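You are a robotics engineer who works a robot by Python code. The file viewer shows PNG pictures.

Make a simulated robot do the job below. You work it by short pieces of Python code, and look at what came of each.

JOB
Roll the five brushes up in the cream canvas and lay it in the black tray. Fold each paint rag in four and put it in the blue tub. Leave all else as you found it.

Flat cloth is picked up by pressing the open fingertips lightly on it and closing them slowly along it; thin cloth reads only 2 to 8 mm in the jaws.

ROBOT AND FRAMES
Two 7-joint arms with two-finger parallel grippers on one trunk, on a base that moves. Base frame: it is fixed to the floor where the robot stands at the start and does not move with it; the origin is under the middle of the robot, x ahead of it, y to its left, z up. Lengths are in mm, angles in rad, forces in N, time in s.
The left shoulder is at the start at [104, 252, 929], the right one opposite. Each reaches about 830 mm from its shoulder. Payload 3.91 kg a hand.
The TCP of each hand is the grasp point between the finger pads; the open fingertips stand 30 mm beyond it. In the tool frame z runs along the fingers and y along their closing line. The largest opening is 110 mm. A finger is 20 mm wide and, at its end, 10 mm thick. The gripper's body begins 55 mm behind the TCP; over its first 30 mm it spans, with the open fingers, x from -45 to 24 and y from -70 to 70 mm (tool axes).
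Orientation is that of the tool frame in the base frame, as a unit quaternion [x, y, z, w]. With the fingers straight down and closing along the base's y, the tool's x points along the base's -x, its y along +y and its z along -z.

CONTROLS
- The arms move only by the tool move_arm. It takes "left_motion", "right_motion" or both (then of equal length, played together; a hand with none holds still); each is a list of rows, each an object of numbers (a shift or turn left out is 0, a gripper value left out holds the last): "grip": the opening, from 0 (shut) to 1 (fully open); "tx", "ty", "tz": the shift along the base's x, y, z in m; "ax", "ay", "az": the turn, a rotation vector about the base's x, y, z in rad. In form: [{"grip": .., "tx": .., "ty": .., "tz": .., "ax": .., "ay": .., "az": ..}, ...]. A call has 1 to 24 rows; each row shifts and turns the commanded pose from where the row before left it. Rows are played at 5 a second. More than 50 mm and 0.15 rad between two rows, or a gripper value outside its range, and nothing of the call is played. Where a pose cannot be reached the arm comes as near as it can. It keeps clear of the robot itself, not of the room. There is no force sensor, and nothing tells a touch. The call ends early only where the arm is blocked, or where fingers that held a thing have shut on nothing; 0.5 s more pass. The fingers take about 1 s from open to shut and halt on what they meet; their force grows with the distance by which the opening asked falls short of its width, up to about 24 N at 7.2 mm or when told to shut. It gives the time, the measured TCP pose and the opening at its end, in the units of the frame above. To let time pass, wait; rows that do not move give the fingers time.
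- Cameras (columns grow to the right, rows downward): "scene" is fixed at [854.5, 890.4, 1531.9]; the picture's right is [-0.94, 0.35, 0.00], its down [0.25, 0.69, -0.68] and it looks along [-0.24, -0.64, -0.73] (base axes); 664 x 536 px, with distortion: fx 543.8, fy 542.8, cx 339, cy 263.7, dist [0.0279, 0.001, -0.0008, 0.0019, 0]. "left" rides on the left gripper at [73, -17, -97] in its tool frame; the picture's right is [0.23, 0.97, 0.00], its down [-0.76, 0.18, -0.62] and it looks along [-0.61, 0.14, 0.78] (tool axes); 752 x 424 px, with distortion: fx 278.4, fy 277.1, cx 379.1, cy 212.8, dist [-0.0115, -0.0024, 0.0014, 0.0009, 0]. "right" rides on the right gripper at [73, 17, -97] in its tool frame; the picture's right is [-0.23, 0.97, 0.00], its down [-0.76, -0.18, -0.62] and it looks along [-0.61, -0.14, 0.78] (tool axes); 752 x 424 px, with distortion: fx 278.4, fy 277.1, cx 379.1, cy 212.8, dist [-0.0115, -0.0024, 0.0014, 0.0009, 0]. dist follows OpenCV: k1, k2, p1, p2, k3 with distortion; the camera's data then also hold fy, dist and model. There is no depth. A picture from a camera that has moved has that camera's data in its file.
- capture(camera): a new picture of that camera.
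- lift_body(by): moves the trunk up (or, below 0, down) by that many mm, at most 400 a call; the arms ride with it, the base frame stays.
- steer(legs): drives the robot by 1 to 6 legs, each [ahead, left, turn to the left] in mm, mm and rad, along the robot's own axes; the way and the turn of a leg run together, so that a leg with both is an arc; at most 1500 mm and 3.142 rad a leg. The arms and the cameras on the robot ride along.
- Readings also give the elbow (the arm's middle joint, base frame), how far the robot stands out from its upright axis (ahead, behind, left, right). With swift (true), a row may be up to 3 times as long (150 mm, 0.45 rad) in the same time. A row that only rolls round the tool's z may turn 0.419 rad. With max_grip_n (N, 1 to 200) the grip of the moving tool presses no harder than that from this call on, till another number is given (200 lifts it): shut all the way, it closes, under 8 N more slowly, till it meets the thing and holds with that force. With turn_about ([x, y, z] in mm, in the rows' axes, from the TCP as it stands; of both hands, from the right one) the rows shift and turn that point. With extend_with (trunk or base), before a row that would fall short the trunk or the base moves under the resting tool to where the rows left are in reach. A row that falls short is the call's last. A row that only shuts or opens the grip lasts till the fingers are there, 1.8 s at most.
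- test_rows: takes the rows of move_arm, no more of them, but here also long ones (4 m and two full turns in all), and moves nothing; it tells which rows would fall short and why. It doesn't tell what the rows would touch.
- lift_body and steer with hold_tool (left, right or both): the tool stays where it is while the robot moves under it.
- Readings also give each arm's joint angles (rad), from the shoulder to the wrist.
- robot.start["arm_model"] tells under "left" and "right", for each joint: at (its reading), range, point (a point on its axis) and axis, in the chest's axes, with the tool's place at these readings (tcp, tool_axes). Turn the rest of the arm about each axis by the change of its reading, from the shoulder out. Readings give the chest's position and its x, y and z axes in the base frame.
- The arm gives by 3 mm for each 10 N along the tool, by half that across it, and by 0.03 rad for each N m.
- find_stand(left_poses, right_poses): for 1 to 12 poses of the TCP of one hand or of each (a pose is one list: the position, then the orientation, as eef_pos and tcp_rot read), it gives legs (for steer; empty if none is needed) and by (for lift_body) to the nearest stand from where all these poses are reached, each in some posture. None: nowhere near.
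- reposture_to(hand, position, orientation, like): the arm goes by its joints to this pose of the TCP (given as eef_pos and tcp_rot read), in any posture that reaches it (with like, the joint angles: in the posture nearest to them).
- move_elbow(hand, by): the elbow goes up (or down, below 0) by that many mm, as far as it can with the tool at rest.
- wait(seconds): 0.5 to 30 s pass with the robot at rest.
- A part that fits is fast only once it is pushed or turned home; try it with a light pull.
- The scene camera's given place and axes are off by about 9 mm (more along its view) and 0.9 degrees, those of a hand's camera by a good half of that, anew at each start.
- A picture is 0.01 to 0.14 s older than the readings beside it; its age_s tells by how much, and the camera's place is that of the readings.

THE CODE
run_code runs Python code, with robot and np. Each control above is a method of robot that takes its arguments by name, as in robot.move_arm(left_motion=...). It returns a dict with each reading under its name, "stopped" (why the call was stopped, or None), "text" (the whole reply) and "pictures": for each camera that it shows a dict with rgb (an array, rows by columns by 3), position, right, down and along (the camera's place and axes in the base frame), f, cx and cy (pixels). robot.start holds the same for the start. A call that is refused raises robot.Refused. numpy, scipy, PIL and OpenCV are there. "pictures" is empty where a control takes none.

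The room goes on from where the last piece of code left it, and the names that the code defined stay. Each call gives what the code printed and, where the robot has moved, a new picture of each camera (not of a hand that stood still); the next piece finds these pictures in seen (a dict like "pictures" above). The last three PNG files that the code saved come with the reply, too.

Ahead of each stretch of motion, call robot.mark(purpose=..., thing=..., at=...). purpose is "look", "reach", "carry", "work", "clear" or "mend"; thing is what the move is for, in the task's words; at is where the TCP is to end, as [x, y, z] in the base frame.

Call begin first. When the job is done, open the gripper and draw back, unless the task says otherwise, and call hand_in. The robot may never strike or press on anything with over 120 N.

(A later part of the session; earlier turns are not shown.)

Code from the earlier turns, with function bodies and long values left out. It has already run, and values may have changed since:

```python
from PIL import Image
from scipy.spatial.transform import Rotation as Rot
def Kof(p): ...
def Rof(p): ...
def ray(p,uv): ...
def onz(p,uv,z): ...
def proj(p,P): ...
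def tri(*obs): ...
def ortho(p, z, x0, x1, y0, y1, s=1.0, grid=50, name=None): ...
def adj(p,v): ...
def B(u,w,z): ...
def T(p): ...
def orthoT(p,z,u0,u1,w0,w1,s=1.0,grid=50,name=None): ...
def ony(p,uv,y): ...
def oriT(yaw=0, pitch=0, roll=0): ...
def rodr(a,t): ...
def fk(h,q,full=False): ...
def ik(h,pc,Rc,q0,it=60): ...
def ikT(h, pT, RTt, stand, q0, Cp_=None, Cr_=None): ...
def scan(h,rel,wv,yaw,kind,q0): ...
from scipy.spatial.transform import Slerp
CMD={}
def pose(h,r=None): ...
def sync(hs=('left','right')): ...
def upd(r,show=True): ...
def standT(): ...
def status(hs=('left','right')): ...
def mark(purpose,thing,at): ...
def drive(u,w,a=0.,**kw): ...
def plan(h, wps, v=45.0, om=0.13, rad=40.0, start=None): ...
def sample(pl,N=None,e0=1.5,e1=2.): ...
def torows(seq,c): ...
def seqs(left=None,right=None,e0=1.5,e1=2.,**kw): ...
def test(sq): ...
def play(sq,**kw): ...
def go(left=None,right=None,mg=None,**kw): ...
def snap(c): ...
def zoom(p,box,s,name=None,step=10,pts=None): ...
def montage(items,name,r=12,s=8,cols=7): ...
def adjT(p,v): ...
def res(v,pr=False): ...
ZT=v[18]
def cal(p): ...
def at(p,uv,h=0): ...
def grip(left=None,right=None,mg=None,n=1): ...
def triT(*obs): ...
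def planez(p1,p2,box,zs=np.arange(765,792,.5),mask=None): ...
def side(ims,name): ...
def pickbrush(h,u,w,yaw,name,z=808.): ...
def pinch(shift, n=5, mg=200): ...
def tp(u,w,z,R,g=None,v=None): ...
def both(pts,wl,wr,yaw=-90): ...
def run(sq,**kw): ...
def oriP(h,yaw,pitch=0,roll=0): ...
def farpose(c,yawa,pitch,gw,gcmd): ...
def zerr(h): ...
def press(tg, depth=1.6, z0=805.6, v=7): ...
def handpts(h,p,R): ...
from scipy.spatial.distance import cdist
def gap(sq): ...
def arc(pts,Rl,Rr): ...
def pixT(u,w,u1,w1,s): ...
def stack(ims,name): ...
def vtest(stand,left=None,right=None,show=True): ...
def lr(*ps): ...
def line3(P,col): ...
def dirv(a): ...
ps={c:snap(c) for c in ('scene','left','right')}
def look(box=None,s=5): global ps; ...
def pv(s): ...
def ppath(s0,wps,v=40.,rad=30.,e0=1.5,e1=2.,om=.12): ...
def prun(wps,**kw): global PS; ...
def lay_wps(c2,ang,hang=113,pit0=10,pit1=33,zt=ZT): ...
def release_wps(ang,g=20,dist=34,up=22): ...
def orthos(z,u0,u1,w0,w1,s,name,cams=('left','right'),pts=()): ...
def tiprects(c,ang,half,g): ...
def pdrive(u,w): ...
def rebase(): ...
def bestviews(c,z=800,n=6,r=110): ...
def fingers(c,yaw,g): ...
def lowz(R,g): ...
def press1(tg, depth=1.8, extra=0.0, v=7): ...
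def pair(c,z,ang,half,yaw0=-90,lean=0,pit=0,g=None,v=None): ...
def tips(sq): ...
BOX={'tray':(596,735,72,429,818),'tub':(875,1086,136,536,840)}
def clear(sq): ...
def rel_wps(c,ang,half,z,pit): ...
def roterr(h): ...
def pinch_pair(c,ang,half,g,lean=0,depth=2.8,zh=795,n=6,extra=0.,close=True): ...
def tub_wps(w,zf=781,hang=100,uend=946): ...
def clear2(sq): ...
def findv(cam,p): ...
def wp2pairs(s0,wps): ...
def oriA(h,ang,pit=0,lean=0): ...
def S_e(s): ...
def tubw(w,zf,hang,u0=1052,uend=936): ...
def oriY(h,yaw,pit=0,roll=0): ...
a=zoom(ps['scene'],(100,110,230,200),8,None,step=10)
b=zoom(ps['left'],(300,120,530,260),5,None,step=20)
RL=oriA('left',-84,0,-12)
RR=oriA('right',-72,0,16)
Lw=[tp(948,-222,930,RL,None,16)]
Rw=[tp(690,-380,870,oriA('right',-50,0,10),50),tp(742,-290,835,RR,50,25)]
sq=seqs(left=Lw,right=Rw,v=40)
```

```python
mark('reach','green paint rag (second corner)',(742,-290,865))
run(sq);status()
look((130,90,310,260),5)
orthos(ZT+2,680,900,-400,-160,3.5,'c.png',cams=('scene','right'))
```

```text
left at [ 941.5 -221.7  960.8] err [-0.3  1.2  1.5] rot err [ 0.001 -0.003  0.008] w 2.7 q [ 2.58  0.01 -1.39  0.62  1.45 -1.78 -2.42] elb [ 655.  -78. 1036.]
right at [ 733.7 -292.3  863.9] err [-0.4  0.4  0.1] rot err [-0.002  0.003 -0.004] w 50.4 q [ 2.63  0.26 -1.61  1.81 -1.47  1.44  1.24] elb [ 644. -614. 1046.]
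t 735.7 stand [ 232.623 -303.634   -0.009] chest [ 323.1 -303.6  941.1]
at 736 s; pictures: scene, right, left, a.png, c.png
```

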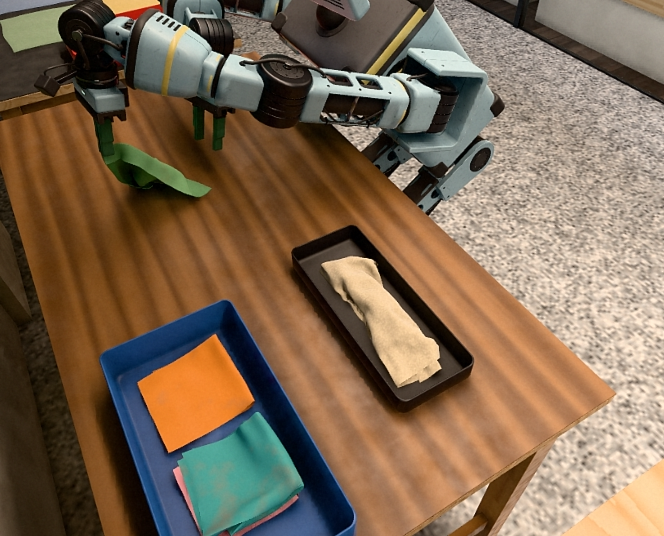

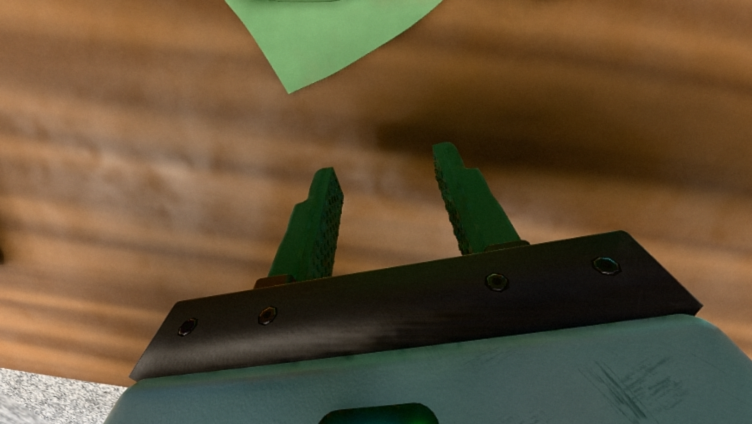

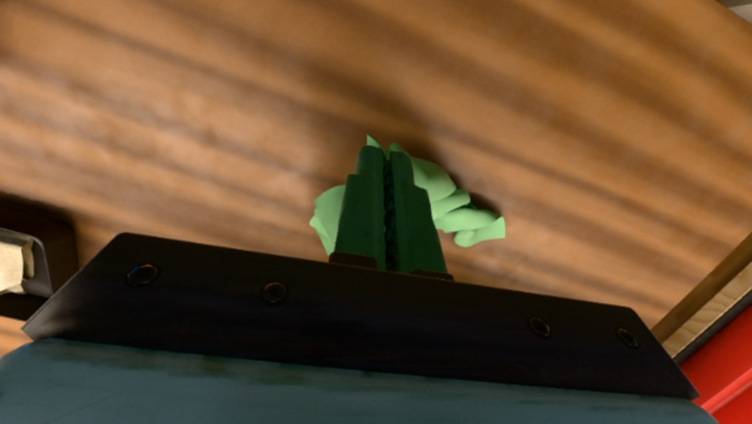

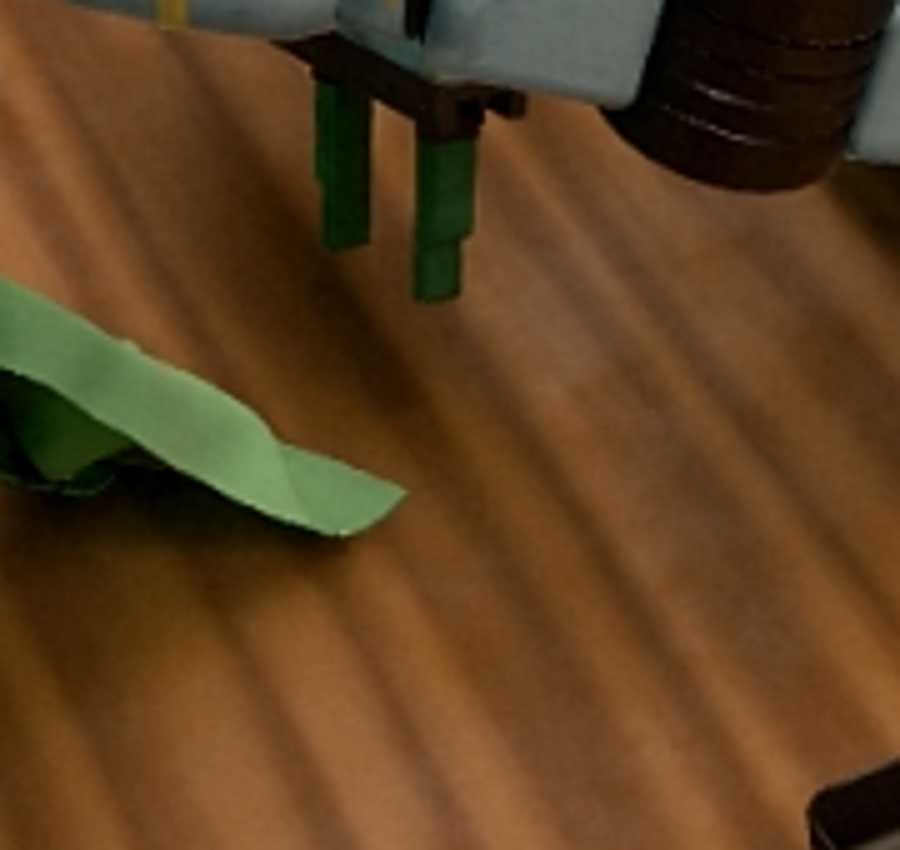

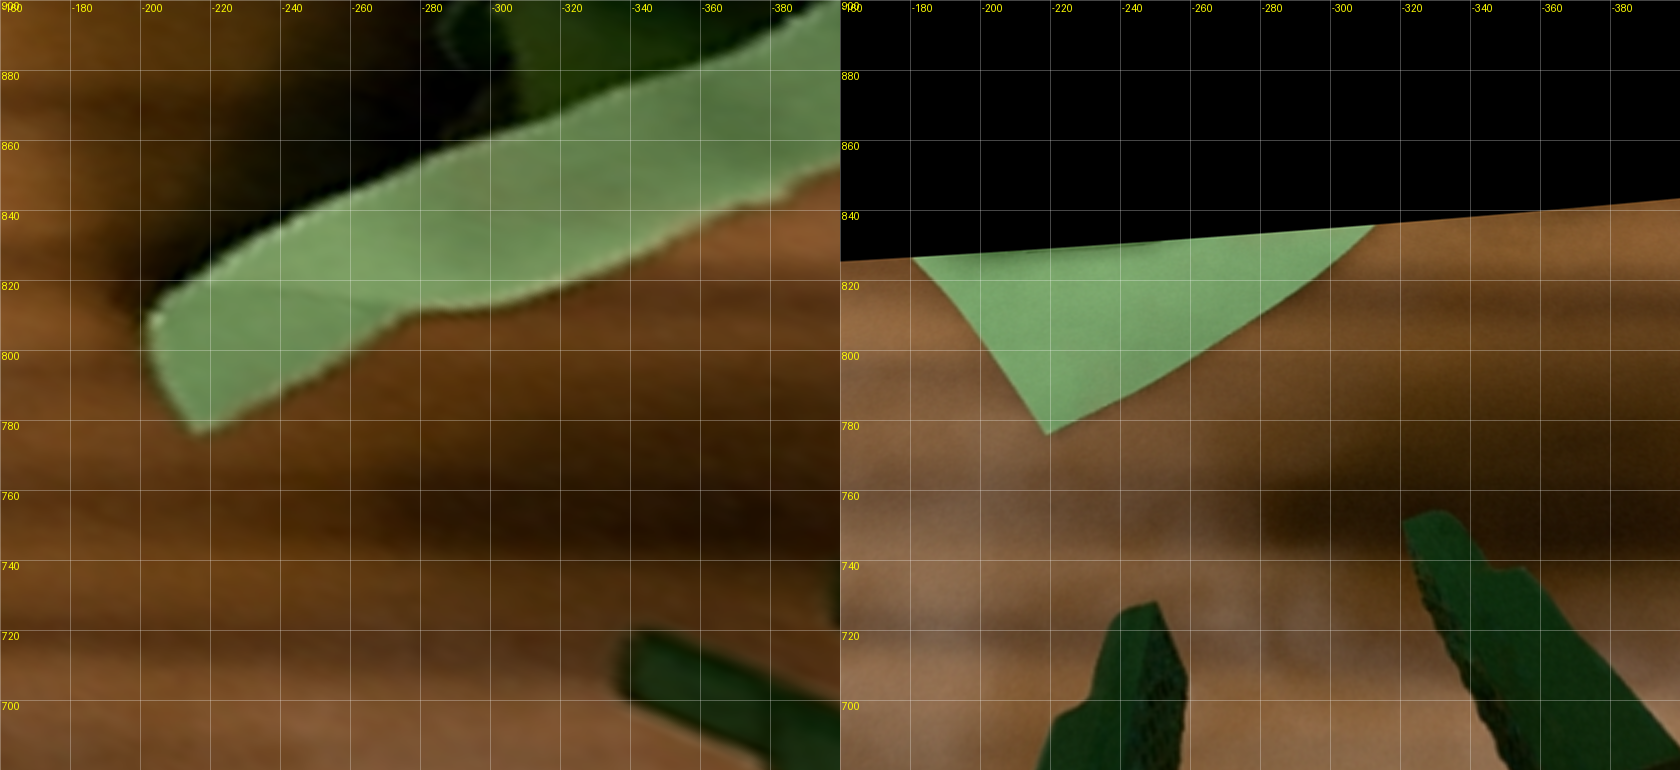

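```python
P2=np.array([776.,-219.]);a2=-61
c2=P2+35*dirv(a2)+11*dirv(a2+90);RR=oriA('right',a2,0,12)
sq=seqs(right=[tp(c2[0]-12,c2[1]-8,812,RR,50),tp(c2[0],c2[1],794,RR,50,14)],v=28)
print(c2,len(sq['right']),test(sq),gap(sq))
mark('reach','green paint rag (second corner)',(c2[0],c2[1],807))
run(sq);status(('right',))
look((130,90,310,260),5)
orthos(ZT+2,720,900,-340,-160,4.5,'c.png',cams=('scene','right'),pts=fingers(c2,a2-90,50))
```

```text
[ 802.589 -244.279] 6 every row is in reach 45
right at [ 796.7 -247.3  823.4] err [-0.5  0.1  0.1] rot err [0.001 0.002 0.   ] w 50.4 q [ 2.5   0.09 -1.64  1.44 -1.48  1.42  0.84] elb [ 662. -558. 1006.]
t 740.9 stand [ 232.722 -303.652   -0.009] chest [ 323.1 -303.5  941.1]
at 741 s; pictures: scene, right, a.png, c.png
```

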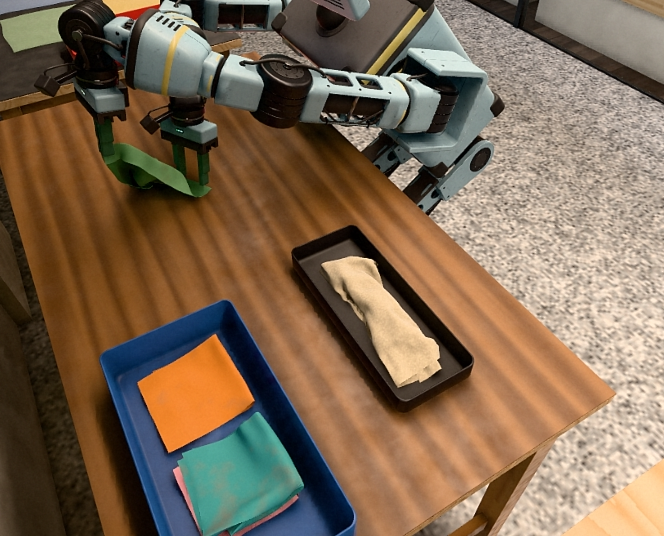

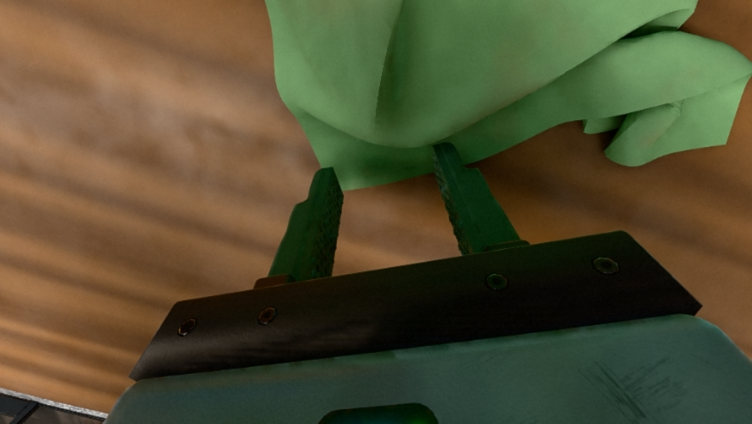

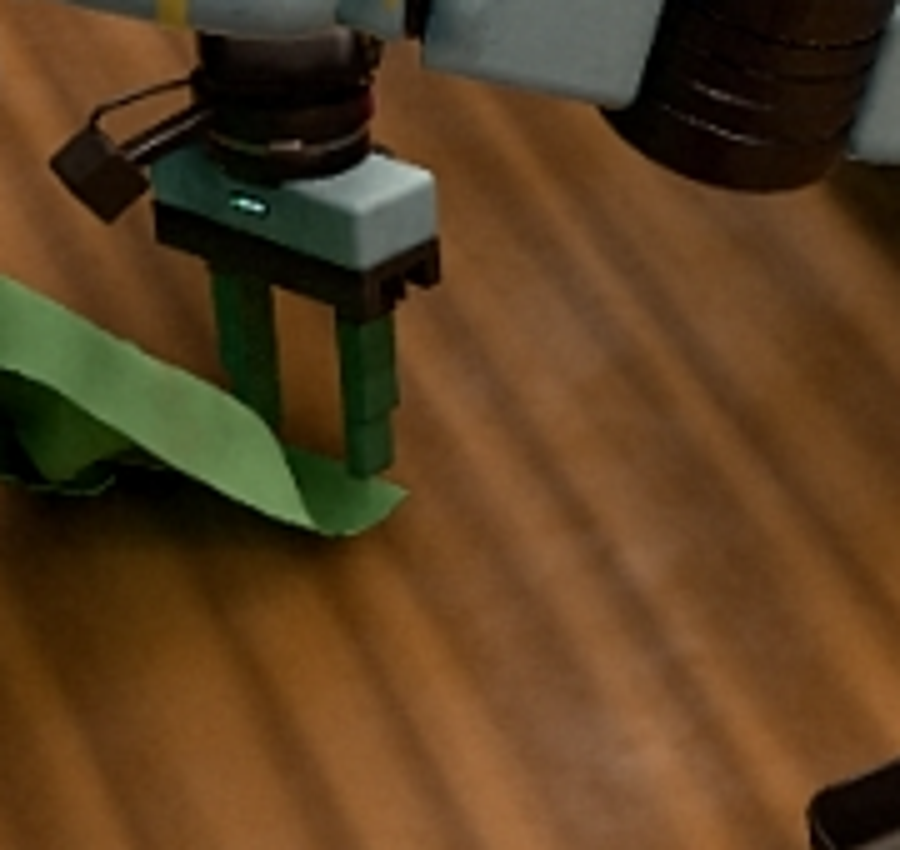

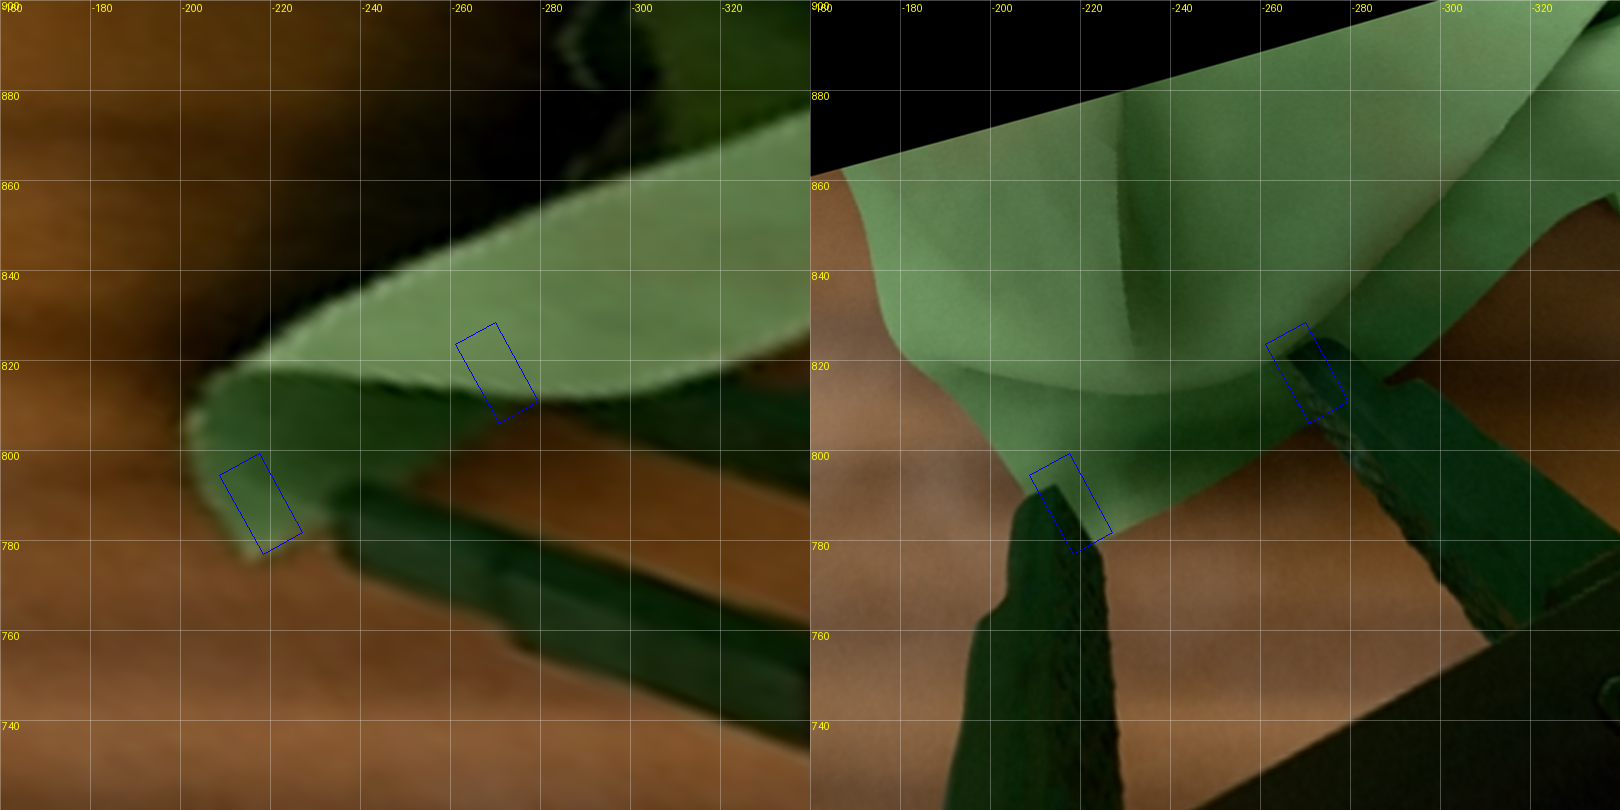

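```python
c2=c2-1*dirv(a2+90)+1*dirv(a2)
mark('reach','green paint rag (second corner)',(c2[0],c2[1],807))
press1({'right':(c2[0],c2[1],RR,50)},depth=2.6,extra=-.5)
pinch({'right':(0,0,0)},n=6);status()
look((130,90,310,260),5)
```

```text
give {'right': 2.4} z {'right': 808.6}
left at [ 941.2 -221.7  960.9] err [-0.6  1.3  1.6] rot err [-0.001 -0.003  0.008] w 2.7 q [ 2.58  0.01 -1.39  0.62  1.45 -1.78 -2.42] elb [ 655.  -78. 1036.]
right at [ 796.5 -248.9  808.4] err [-0.3 -0.2  2.3] rot err [-0.001  0.004 -0.004] w 2.5 q [ 2.48  0.1  -1.65  1.45 -1.5   1.4   0.85] elb [ 663. -560.  998.]
t 745.7 stand [ 232.722 -303.652   -0.009] chest [ 322.8 -303.5  941.1]
at 746 s; pictures: scene, right, a.png
```

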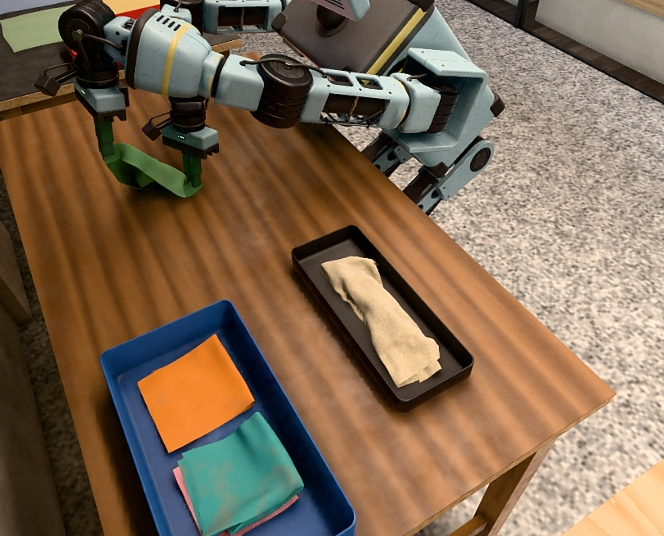

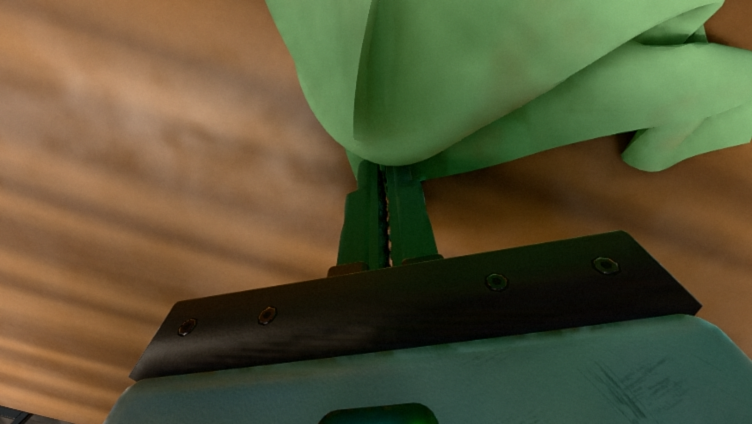

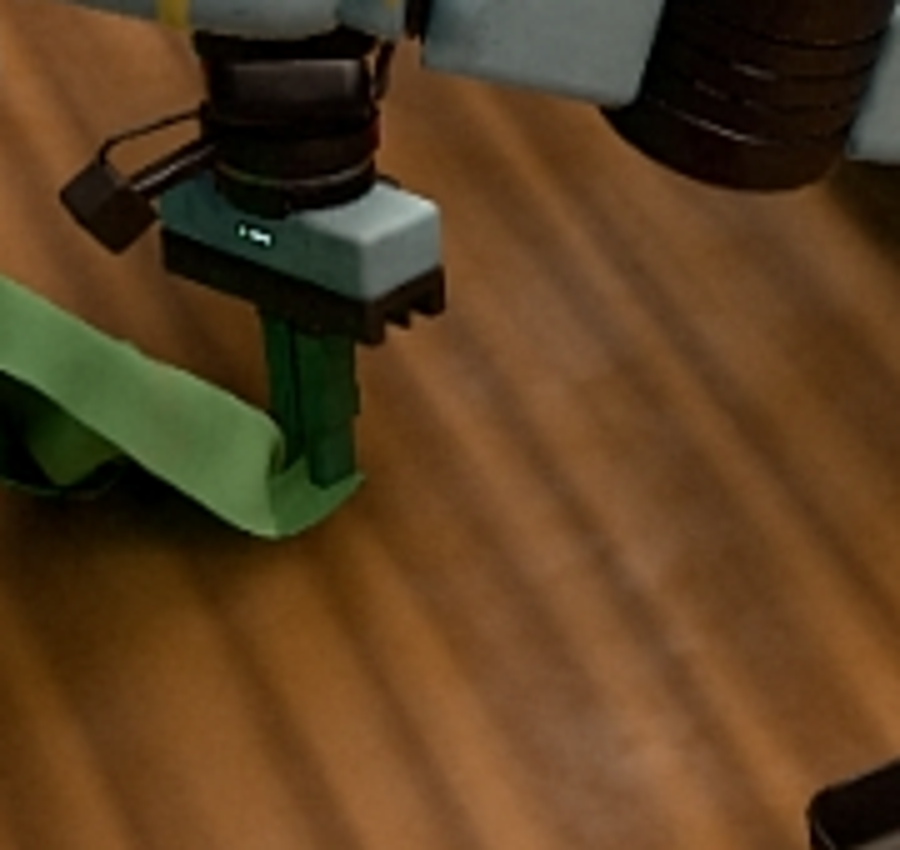

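```python
Pm=pair((868,-285),1005,-32,110,pit=-8);Pe=pair((852,-303),1036,0,114,pit=-18)
Lw=[tp(950,-220,945,oriA('left',-78,0,-10)),tp(945,-205,975,oriA('left',-58,-3,-6)),Pm['left'],Pe['left']]
Rw=[tp(780,-265,835,oriA('right',-58,0,12)),tp(775,-320,925,oriA('right',-48,-3,8)),Pm['right'],Pe['right']]
def sync_path(Lw,Rw,v=36,om=.11,e0=1.5,e1=2.,rad=.5):
    # both hands share the same leg parameter
    n=len(Lw);K=40;t=np.linspace(0,n,n*K+1);D={}
    for h,W in (('left',Lw),('right',Rw)):
        P=np.array([CMD[h][0]]+[w[0] for w in W]);Q=Slerp(np.arange(n+1),Rot.from_matrix(np.array([CMD[h][1]]+[w[1] for w in W])))
        G=[CMD[h][2]]
        for w in W: G.append(G[-1] if w[2] is None else w[2])
        lin=lambda tt,P=P:np.stack([np.interp(tt,np.arange(n+1),P[:,j]) for j in range(3)],-1)
        X=lin(t)
        for i in range(1,n):
            m=(t>=i-rad)&(t<=i+rad);f=((t[m]-(i-rad))/(2*rad))[:,None]
            X[m]=(1-f)**2*lin(i-rad)+2*f*(1-f)*P[i]+f*f*lin(i+rad)
        D[h]=(X,Q,np.interp(t,np.arange(n+1),G))
    ds=np.max([np.maximum(np.linalg.norm(np.diff(D[h][0],axis=0),axis=1)/v,(D[h][1](t[1:])*D[h][1](t[:-1]).inv()).magnitude()/om) for h in D],0)+1e-7
    S=np.r_[0,np.cumsum(ds)];N=int(np.ceil(S[-1]+(e0+e1)/2));tt=np.linspace(0,N,N*20+1)
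    vel=np.minimum.reduce([np.ones_like(tt),(tt+1e-3)/e0,(N-tt+1e-3)/e1]);cc=np.r_[0,np.cumsum((vel[1:]+vel[:-1])/2)]
    ts=np.clip(np.interp((cc/cc[-1]*S[-1])[20::20],S,t),0,n)
    return {h:[[np.array([np.interp(x,t,D[h][0][:,j]) for j in range(3)]),D[h][1](x).as_matrix(),float(np.interp(x,t,D[h][2]))] for x in ts] for h in D}
sq=sync_path(Lw,Rw)
print(len(sq['left']),test(sq),gap(sq),np.round(tips(sq)),[round(s[2]) for s in sq['left']],[round(s[2]) for s in sq['right']])
```

```text
17 left hand would fall short: row 4, 5, 6 (row 4: the arm is stretched; short by 8.0 mm and 0.105 rad; another posture of the arm reaches the last pose; with extend_with the robot looks for a place from which the rows are in reach) 54 [211. 207. 205. 204. 205. 206. 207. 209. 211. 212. 213. 214. 215. 217. 221. 226. 228.] [0, 0, 0, 0, 0, 0, 0, 0, 0, 0, 0, 0, 0, 0, 0, 0, 0] [0, 0, 0, 0, 0, 0, 0, 0, 0, 0, 0, 0, 0, 0, 0, 0, 0]
at 746 s; pictures: scene
```

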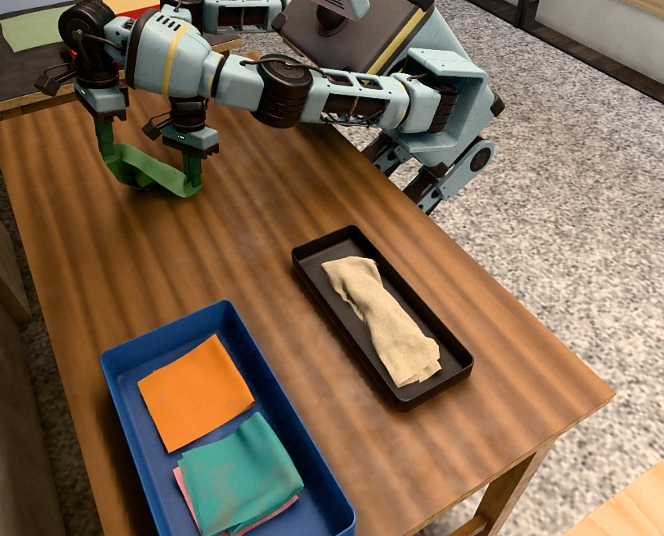

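```python
Pm=pair((838,-290),1005,-28,108,pit=-12);Pe=pair((845,-303),1036,0,114,pit=-18)
Lw=[tp(940,-215,942,oriA('left',-78,-2,-12)),tp(915,-203,972,oriA('left',-56,-8,-9)),Pm['left'],Pe['left']]
Rw=[tp(775,-268,835,oriA('right',-58,0,13)),tp(755,-335,925,oriA('right',-46,-5,9)),Pm['right'],Pe['right']]
sq=sync_path(Lw,Rw)
print(len(sq['left']),test(sq),gap(sq),np.round(tips(sq)))
```

```text
17 every row is in reach 50 [210. 205. 202. 201. 203. 205. 207. 208. 209. 210. 211. 212. 214. 217. 221. 226. 228.]
at 746 s; pictures: scene
```

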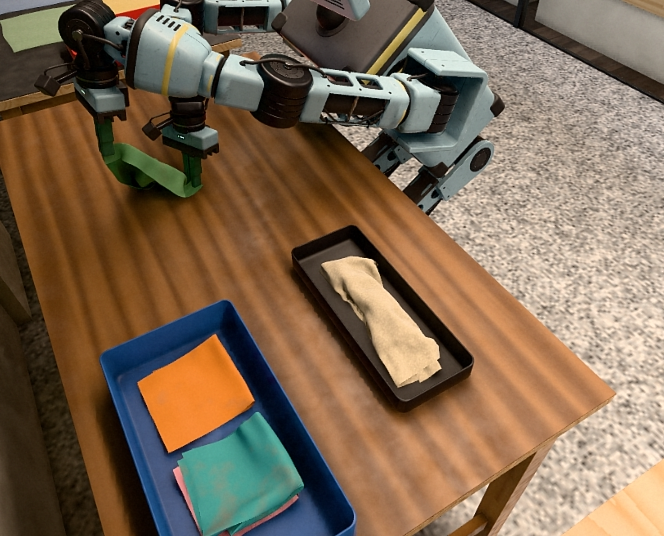

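```python
mark('work','green paint rag (spread it)',(845,-303,1065))
run(sq);PS=dict(u=845.,w=-303.,z=1036.,ang=0.,half=114.,ll=0.,lr=0.,pit=-18.,g=0.)
status()
look((60,20,330,270),3.5)
```

```text
left at [ 835.1 -187.6 1066.5] err [-0.9  1.4  1.9] rot err [ 0.004 -0.001  0.007] w 2.5 q [ 2.73  0.32 -1.28  1.22  1.6  -1.94 -0.63] elb [ 627.   23. 1083.]
right at [ 835.9 -417.1 1064.4] err [ 0.1 -0.1 -0.1] rot err [-0.002  0.     0.   ] w 2.5 q [ 2.81  0.32 -1.44  1.22 -1.43  1.84 -0.65] elb [ 612. -634. 1101.]
t 749.6 stand [ 232.722 -303.652   -0.009] chest [ 323.  -303.5  941.5]
at 750 s; pictures: scene, right, left, a.png
```

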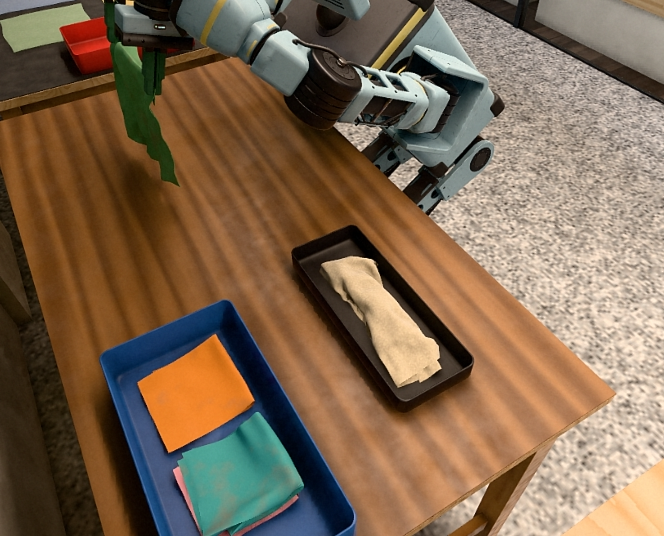

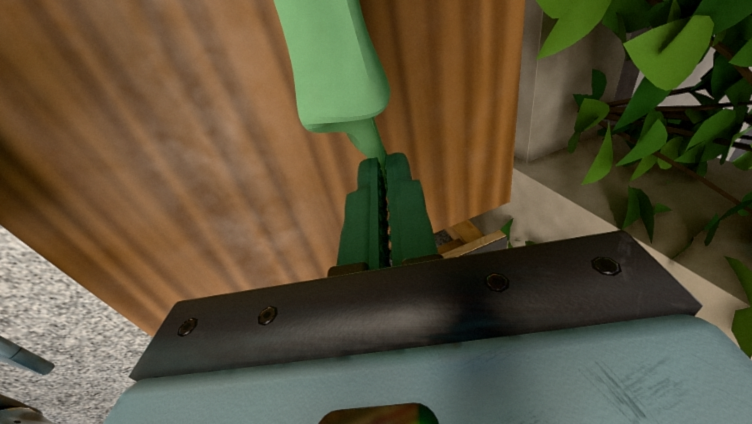

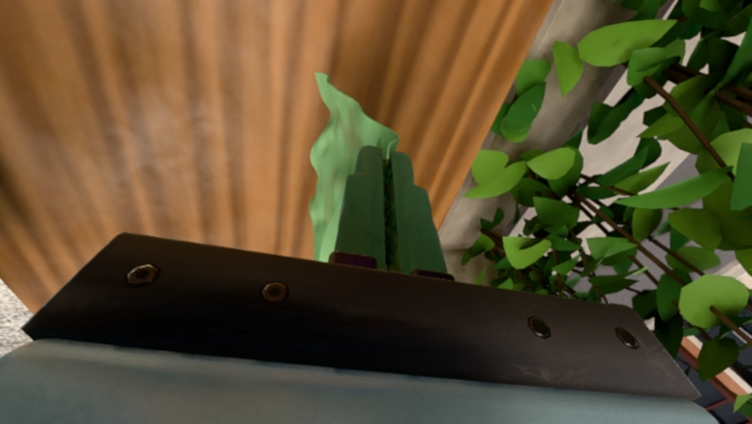

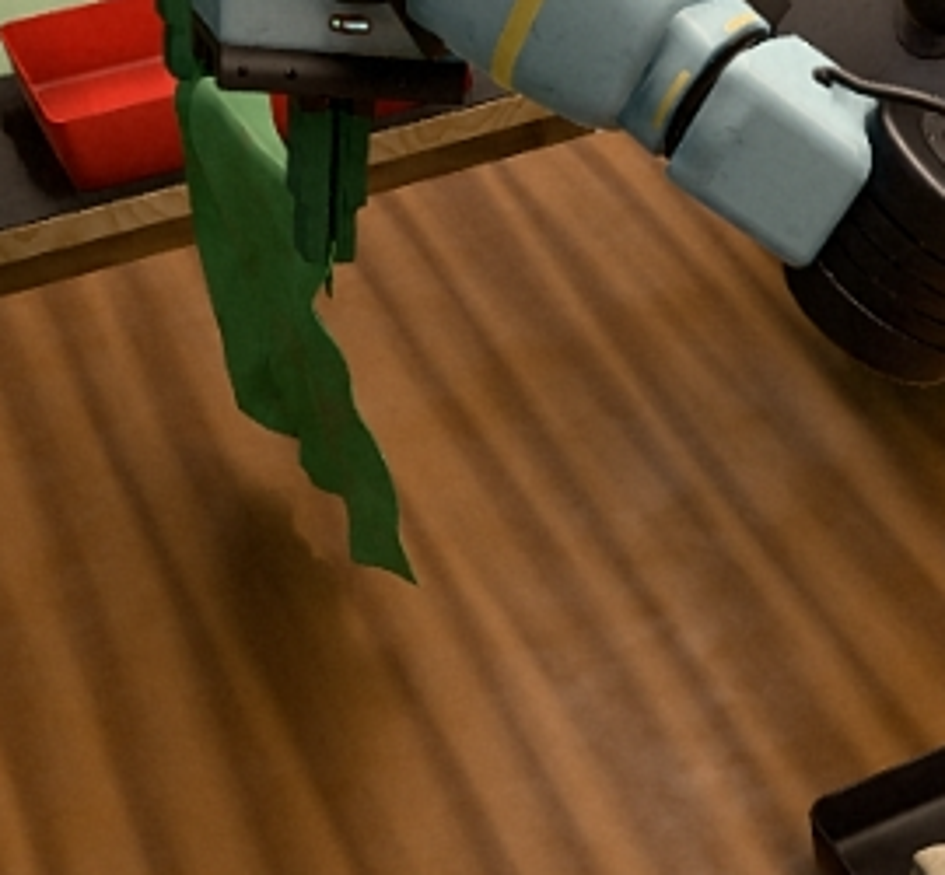

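```python
look()
print(triT((ps['scene'],(179,186.5)),(ps['left'],(316,73))))
for z in (810,820,830): print(z,at(ps['scene'],(128,136),z-ZT))
a=zoom(ps['right'],(250,0,450,200),4,None,step=20);b=zoom(ps['left'],(280,50,480,270),4,None,step=20)
side([a,b],'a.png')
```

```text
(array([ 842.8, -201.1,  822. ]), [0.0, 0.0])
810 [ 877.5 -451.5  810. ]
820 [ 879.2 -435.3  820. ]
830 [ 880.9 -419.1  830. ]
at 750 s; pictures: a.png
```

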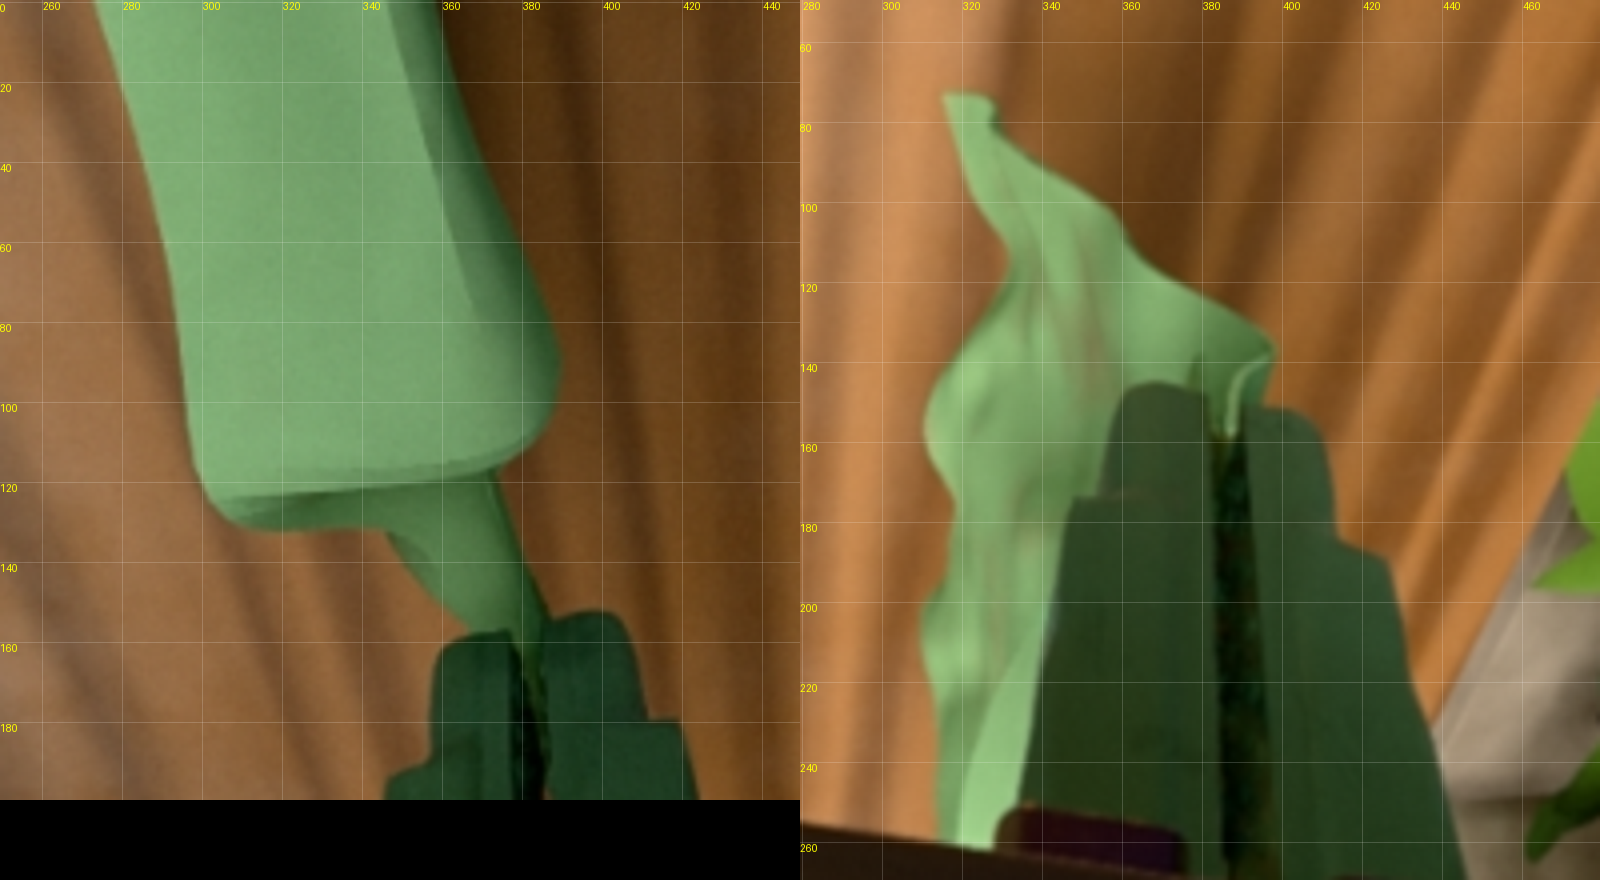

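```python
mark('work','green paint rag (spread it)',(843,-303,1040))
prun([dict(u=843.,z=1012.,half=122.,v=10)])
status()
look((60,20,330,270),3.5)
```

```text
rows 5 gap 92
left at [ 833.6 -179.7 1042.3] err [-0.4  1.3  1.7] rot err [ 0.002 -0.001  0.006] w 2.5 q [ 2.68  0.38 -1.28  1.32  1.59 -1.92 -0.59] elb [ 630.   41. 1067.]
right at [ 833.8 -425.1 1040.5] err [ 0.  -0.1 -0. ] rot err [-0.002  0.     0.   ] w 2.5 q [ 2.77  0.38 -1.44  1.32 -1.44  1.81 -0.61] elb [ 614. -652. 1089.]
t 751.9 stand [ 232.722 -303.652   -0.009] chest [ 323.  -303.5  941.5]
at 752 s; pictures: scene, right, left, a.png
```

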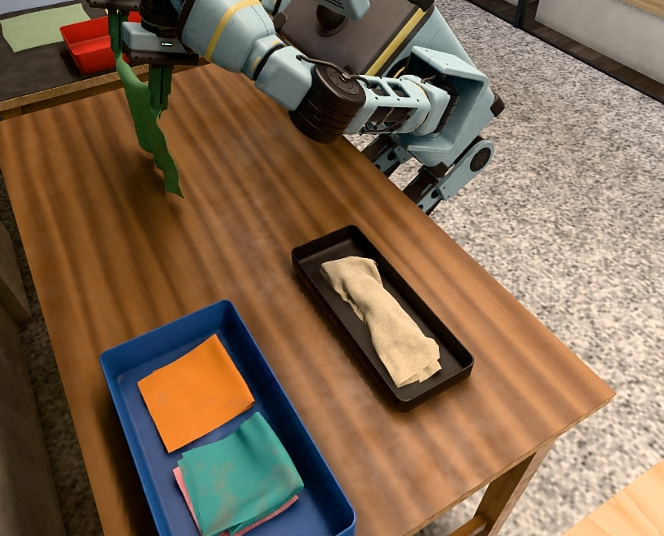

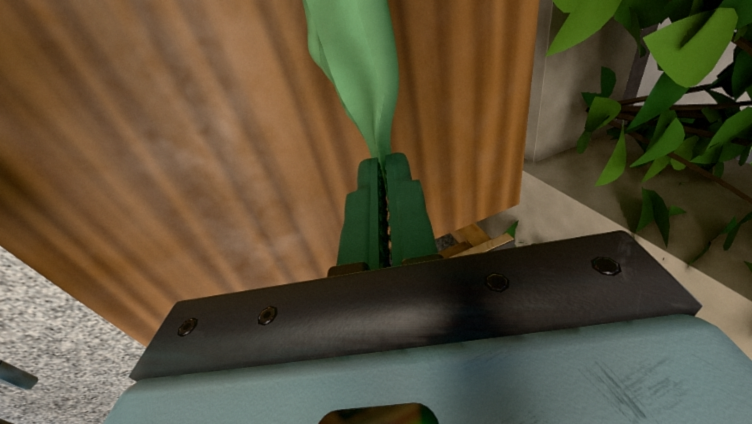

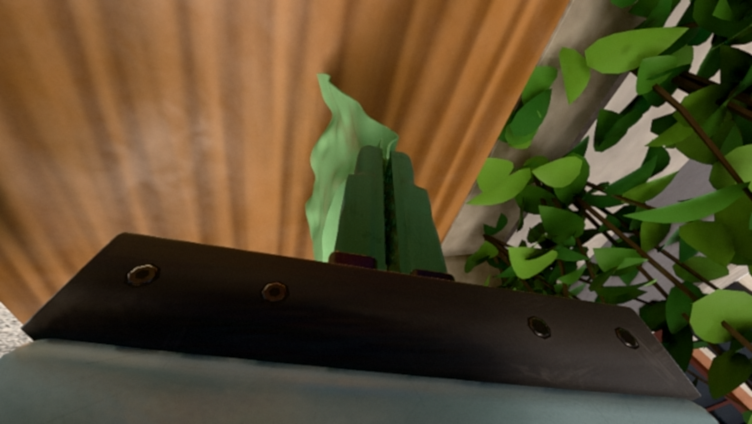

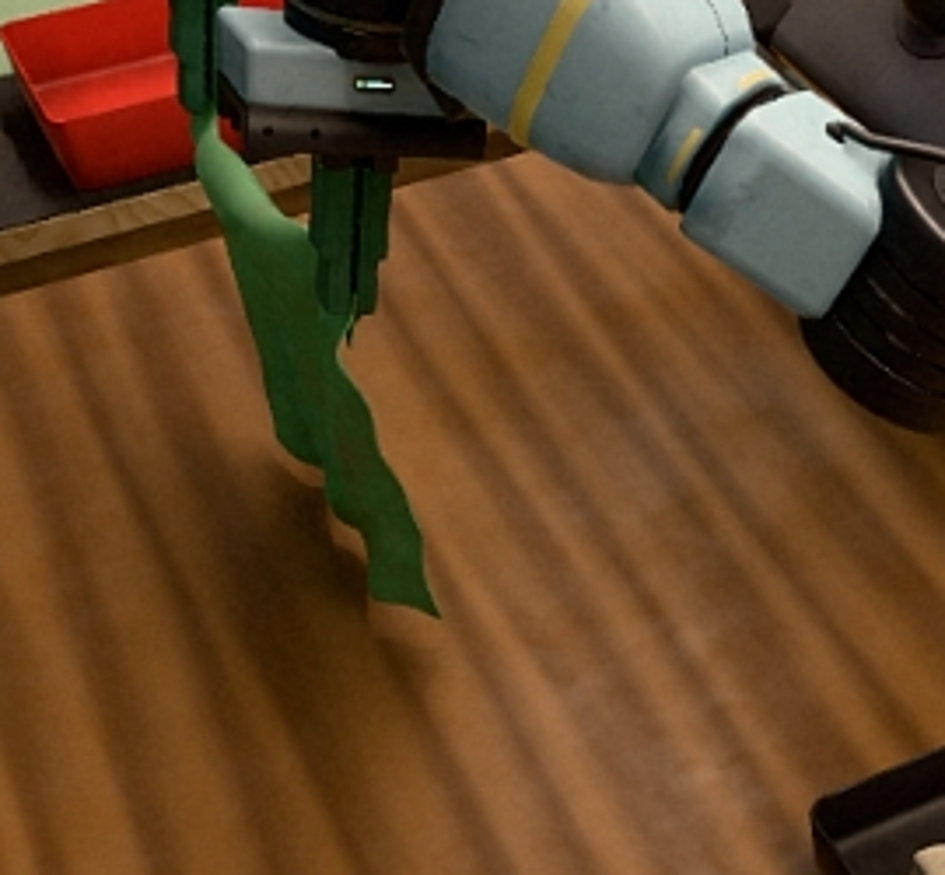

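```python
wps=[dict(u=828.,z=992.,half=124.,v=22),dict(u=752.,z=911.,half=125.,v=30),dict(u=664.,z=824.,pit=-15.,v=28),dict(u=617.,z=790.5,pit=-13.,v=16)]
sq,cur=ppath(PS,wps);print(len(sq['left']),test(sq),gap(sq),clear(sq))
mark('work','green paint rag (lay it flat)',(617,-303,820))
prun(wps);status()
look((120,80,390,290),3.5)
```

```text
15 every row is in reach 108 {'table': 80, 'tray': 187, 'tub': 331}
rows 15 gap 108
left at [ 610.2 -176.5  821. ] err [-0.3  1.5  1.2] rot err [0.004 0.003 0.01 ] w 2.5 q [ 2.43  0.66 -1.42  2.45  1.64 -1.68  0.24] elb [618. 126. 981.]
right at [ 610.1 -428.4  819.9] err [-0.2 -0.4  0.2] rot err [ 0.005 -0.    -0.003] w 2.7 q [ 2.54  0.65 -1.54  2.45 -1.49  1.58  0.23] elb [ 607. -735. 1009.]
t 756.6 stand [ 232.722 -303.652   -0.009] chest [ 322.7 -303.4  942.6]
at 757 s; pictures: scene, right, left, a.png
```

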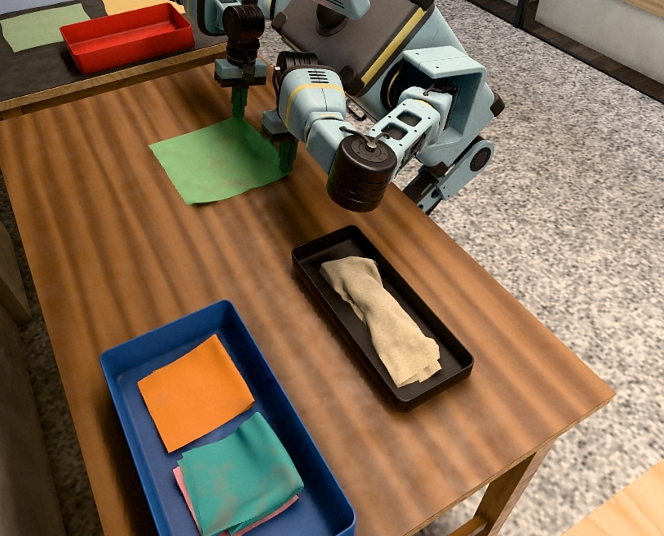

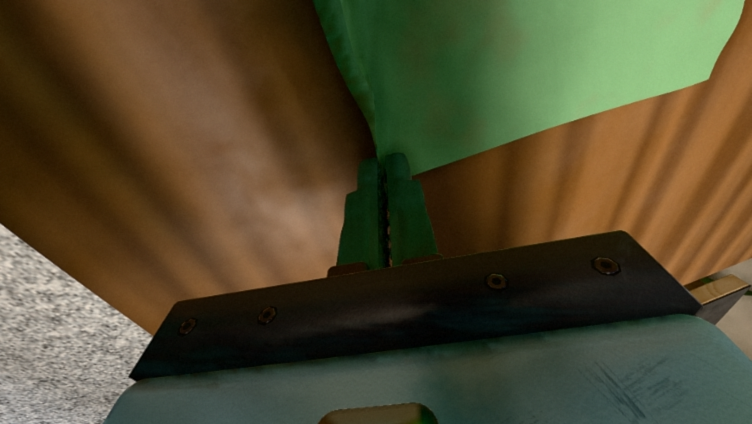

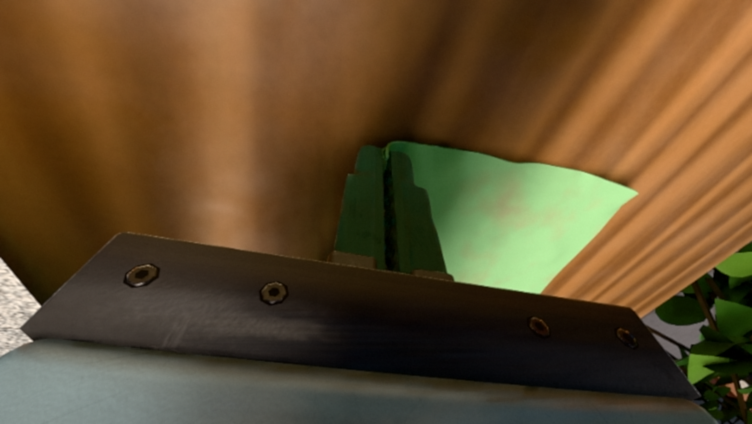

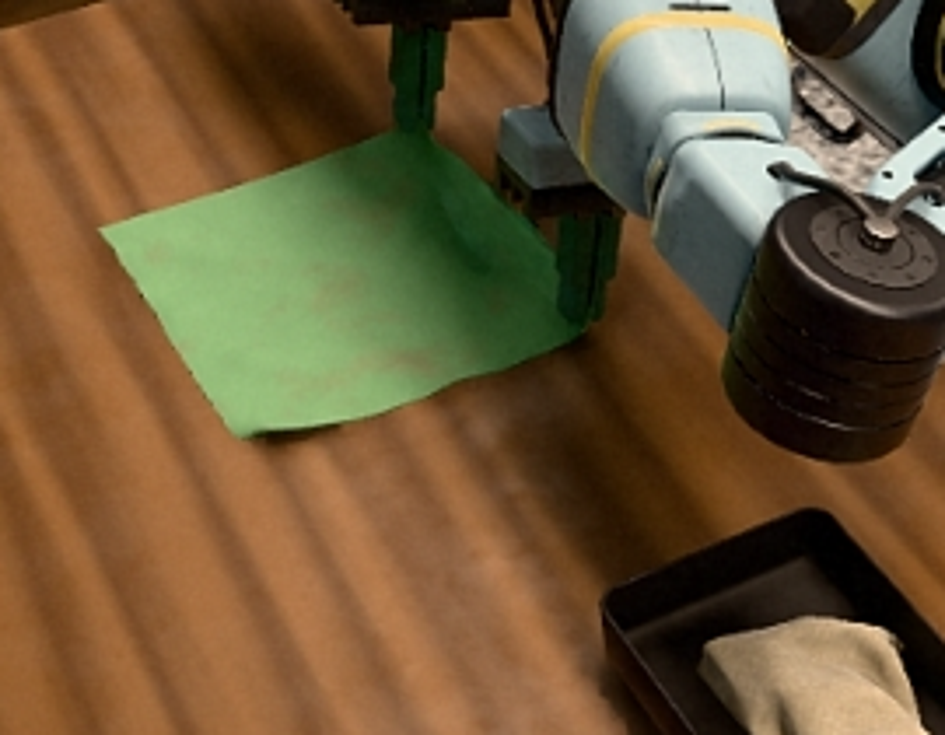

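```python
orthos(ZT+2,560,900,-480,-130,2.2,'c.png',cams=('scene','left','right'))
zoom(ps['scene'],(170,160,300,220),8,'a.png',step=0)
print(at(ps['scene'],(148.5,145.5),2),at(ps['scene'],(188.5,205),2))
print(triT((ps['scene'],(148.5,145.5)),(ps['right'],(709,79))))
print(triT((ps['scene'],(188.5,205)),(ps['left'],(638,193))))
```

```text
[ 842.5 -437.8  779.4] [ 837.  -188.   779.4]
(array([ 842. , -443.3,  776.9]), [0.9, 0.9])
(array([ 837.6, -182.7,  782.4]), [1.2, 1.2])
at 757 s; pictures: a.png
```

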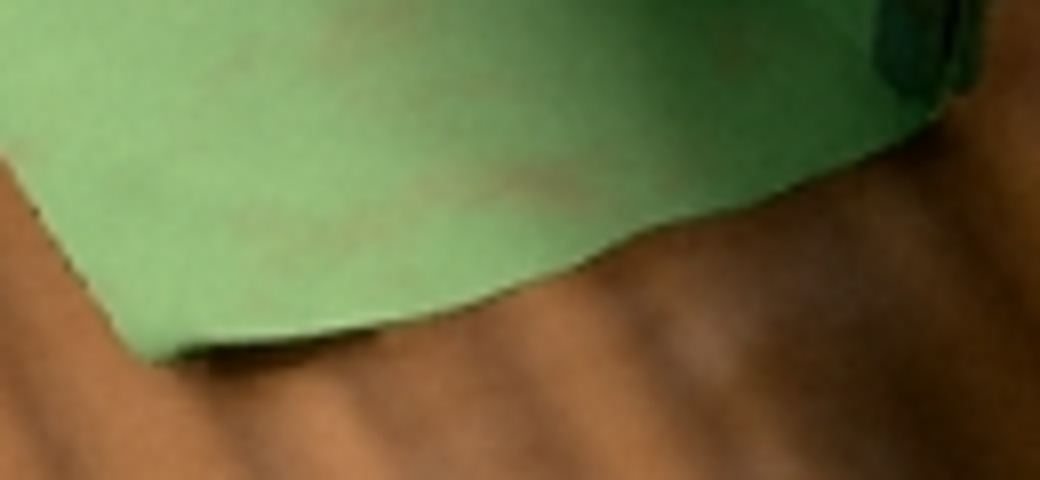

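View /tmp/c.png

```text
The path /tmp/c.png does not exist. Please provide a valid path.
```

```python
orthos(ZT+2,560,900,-480,-130,2.0,'c.png',cams=('scene','left','right'))
import os;print(os.getcwd())
```

```text
/workdir/runs/start0
at 757 s; pictures: none, as the robot has not moved
```

```python
orthos(ZT+2,560,900,-480,-130,2.2,'b.png',cams=('scene',))
orthos(ZT+2,560,900,-480,-130,2.2,'c.png',cams=('left','right'))
```

```text
at 757 s; pictures: b.png, c.png
```

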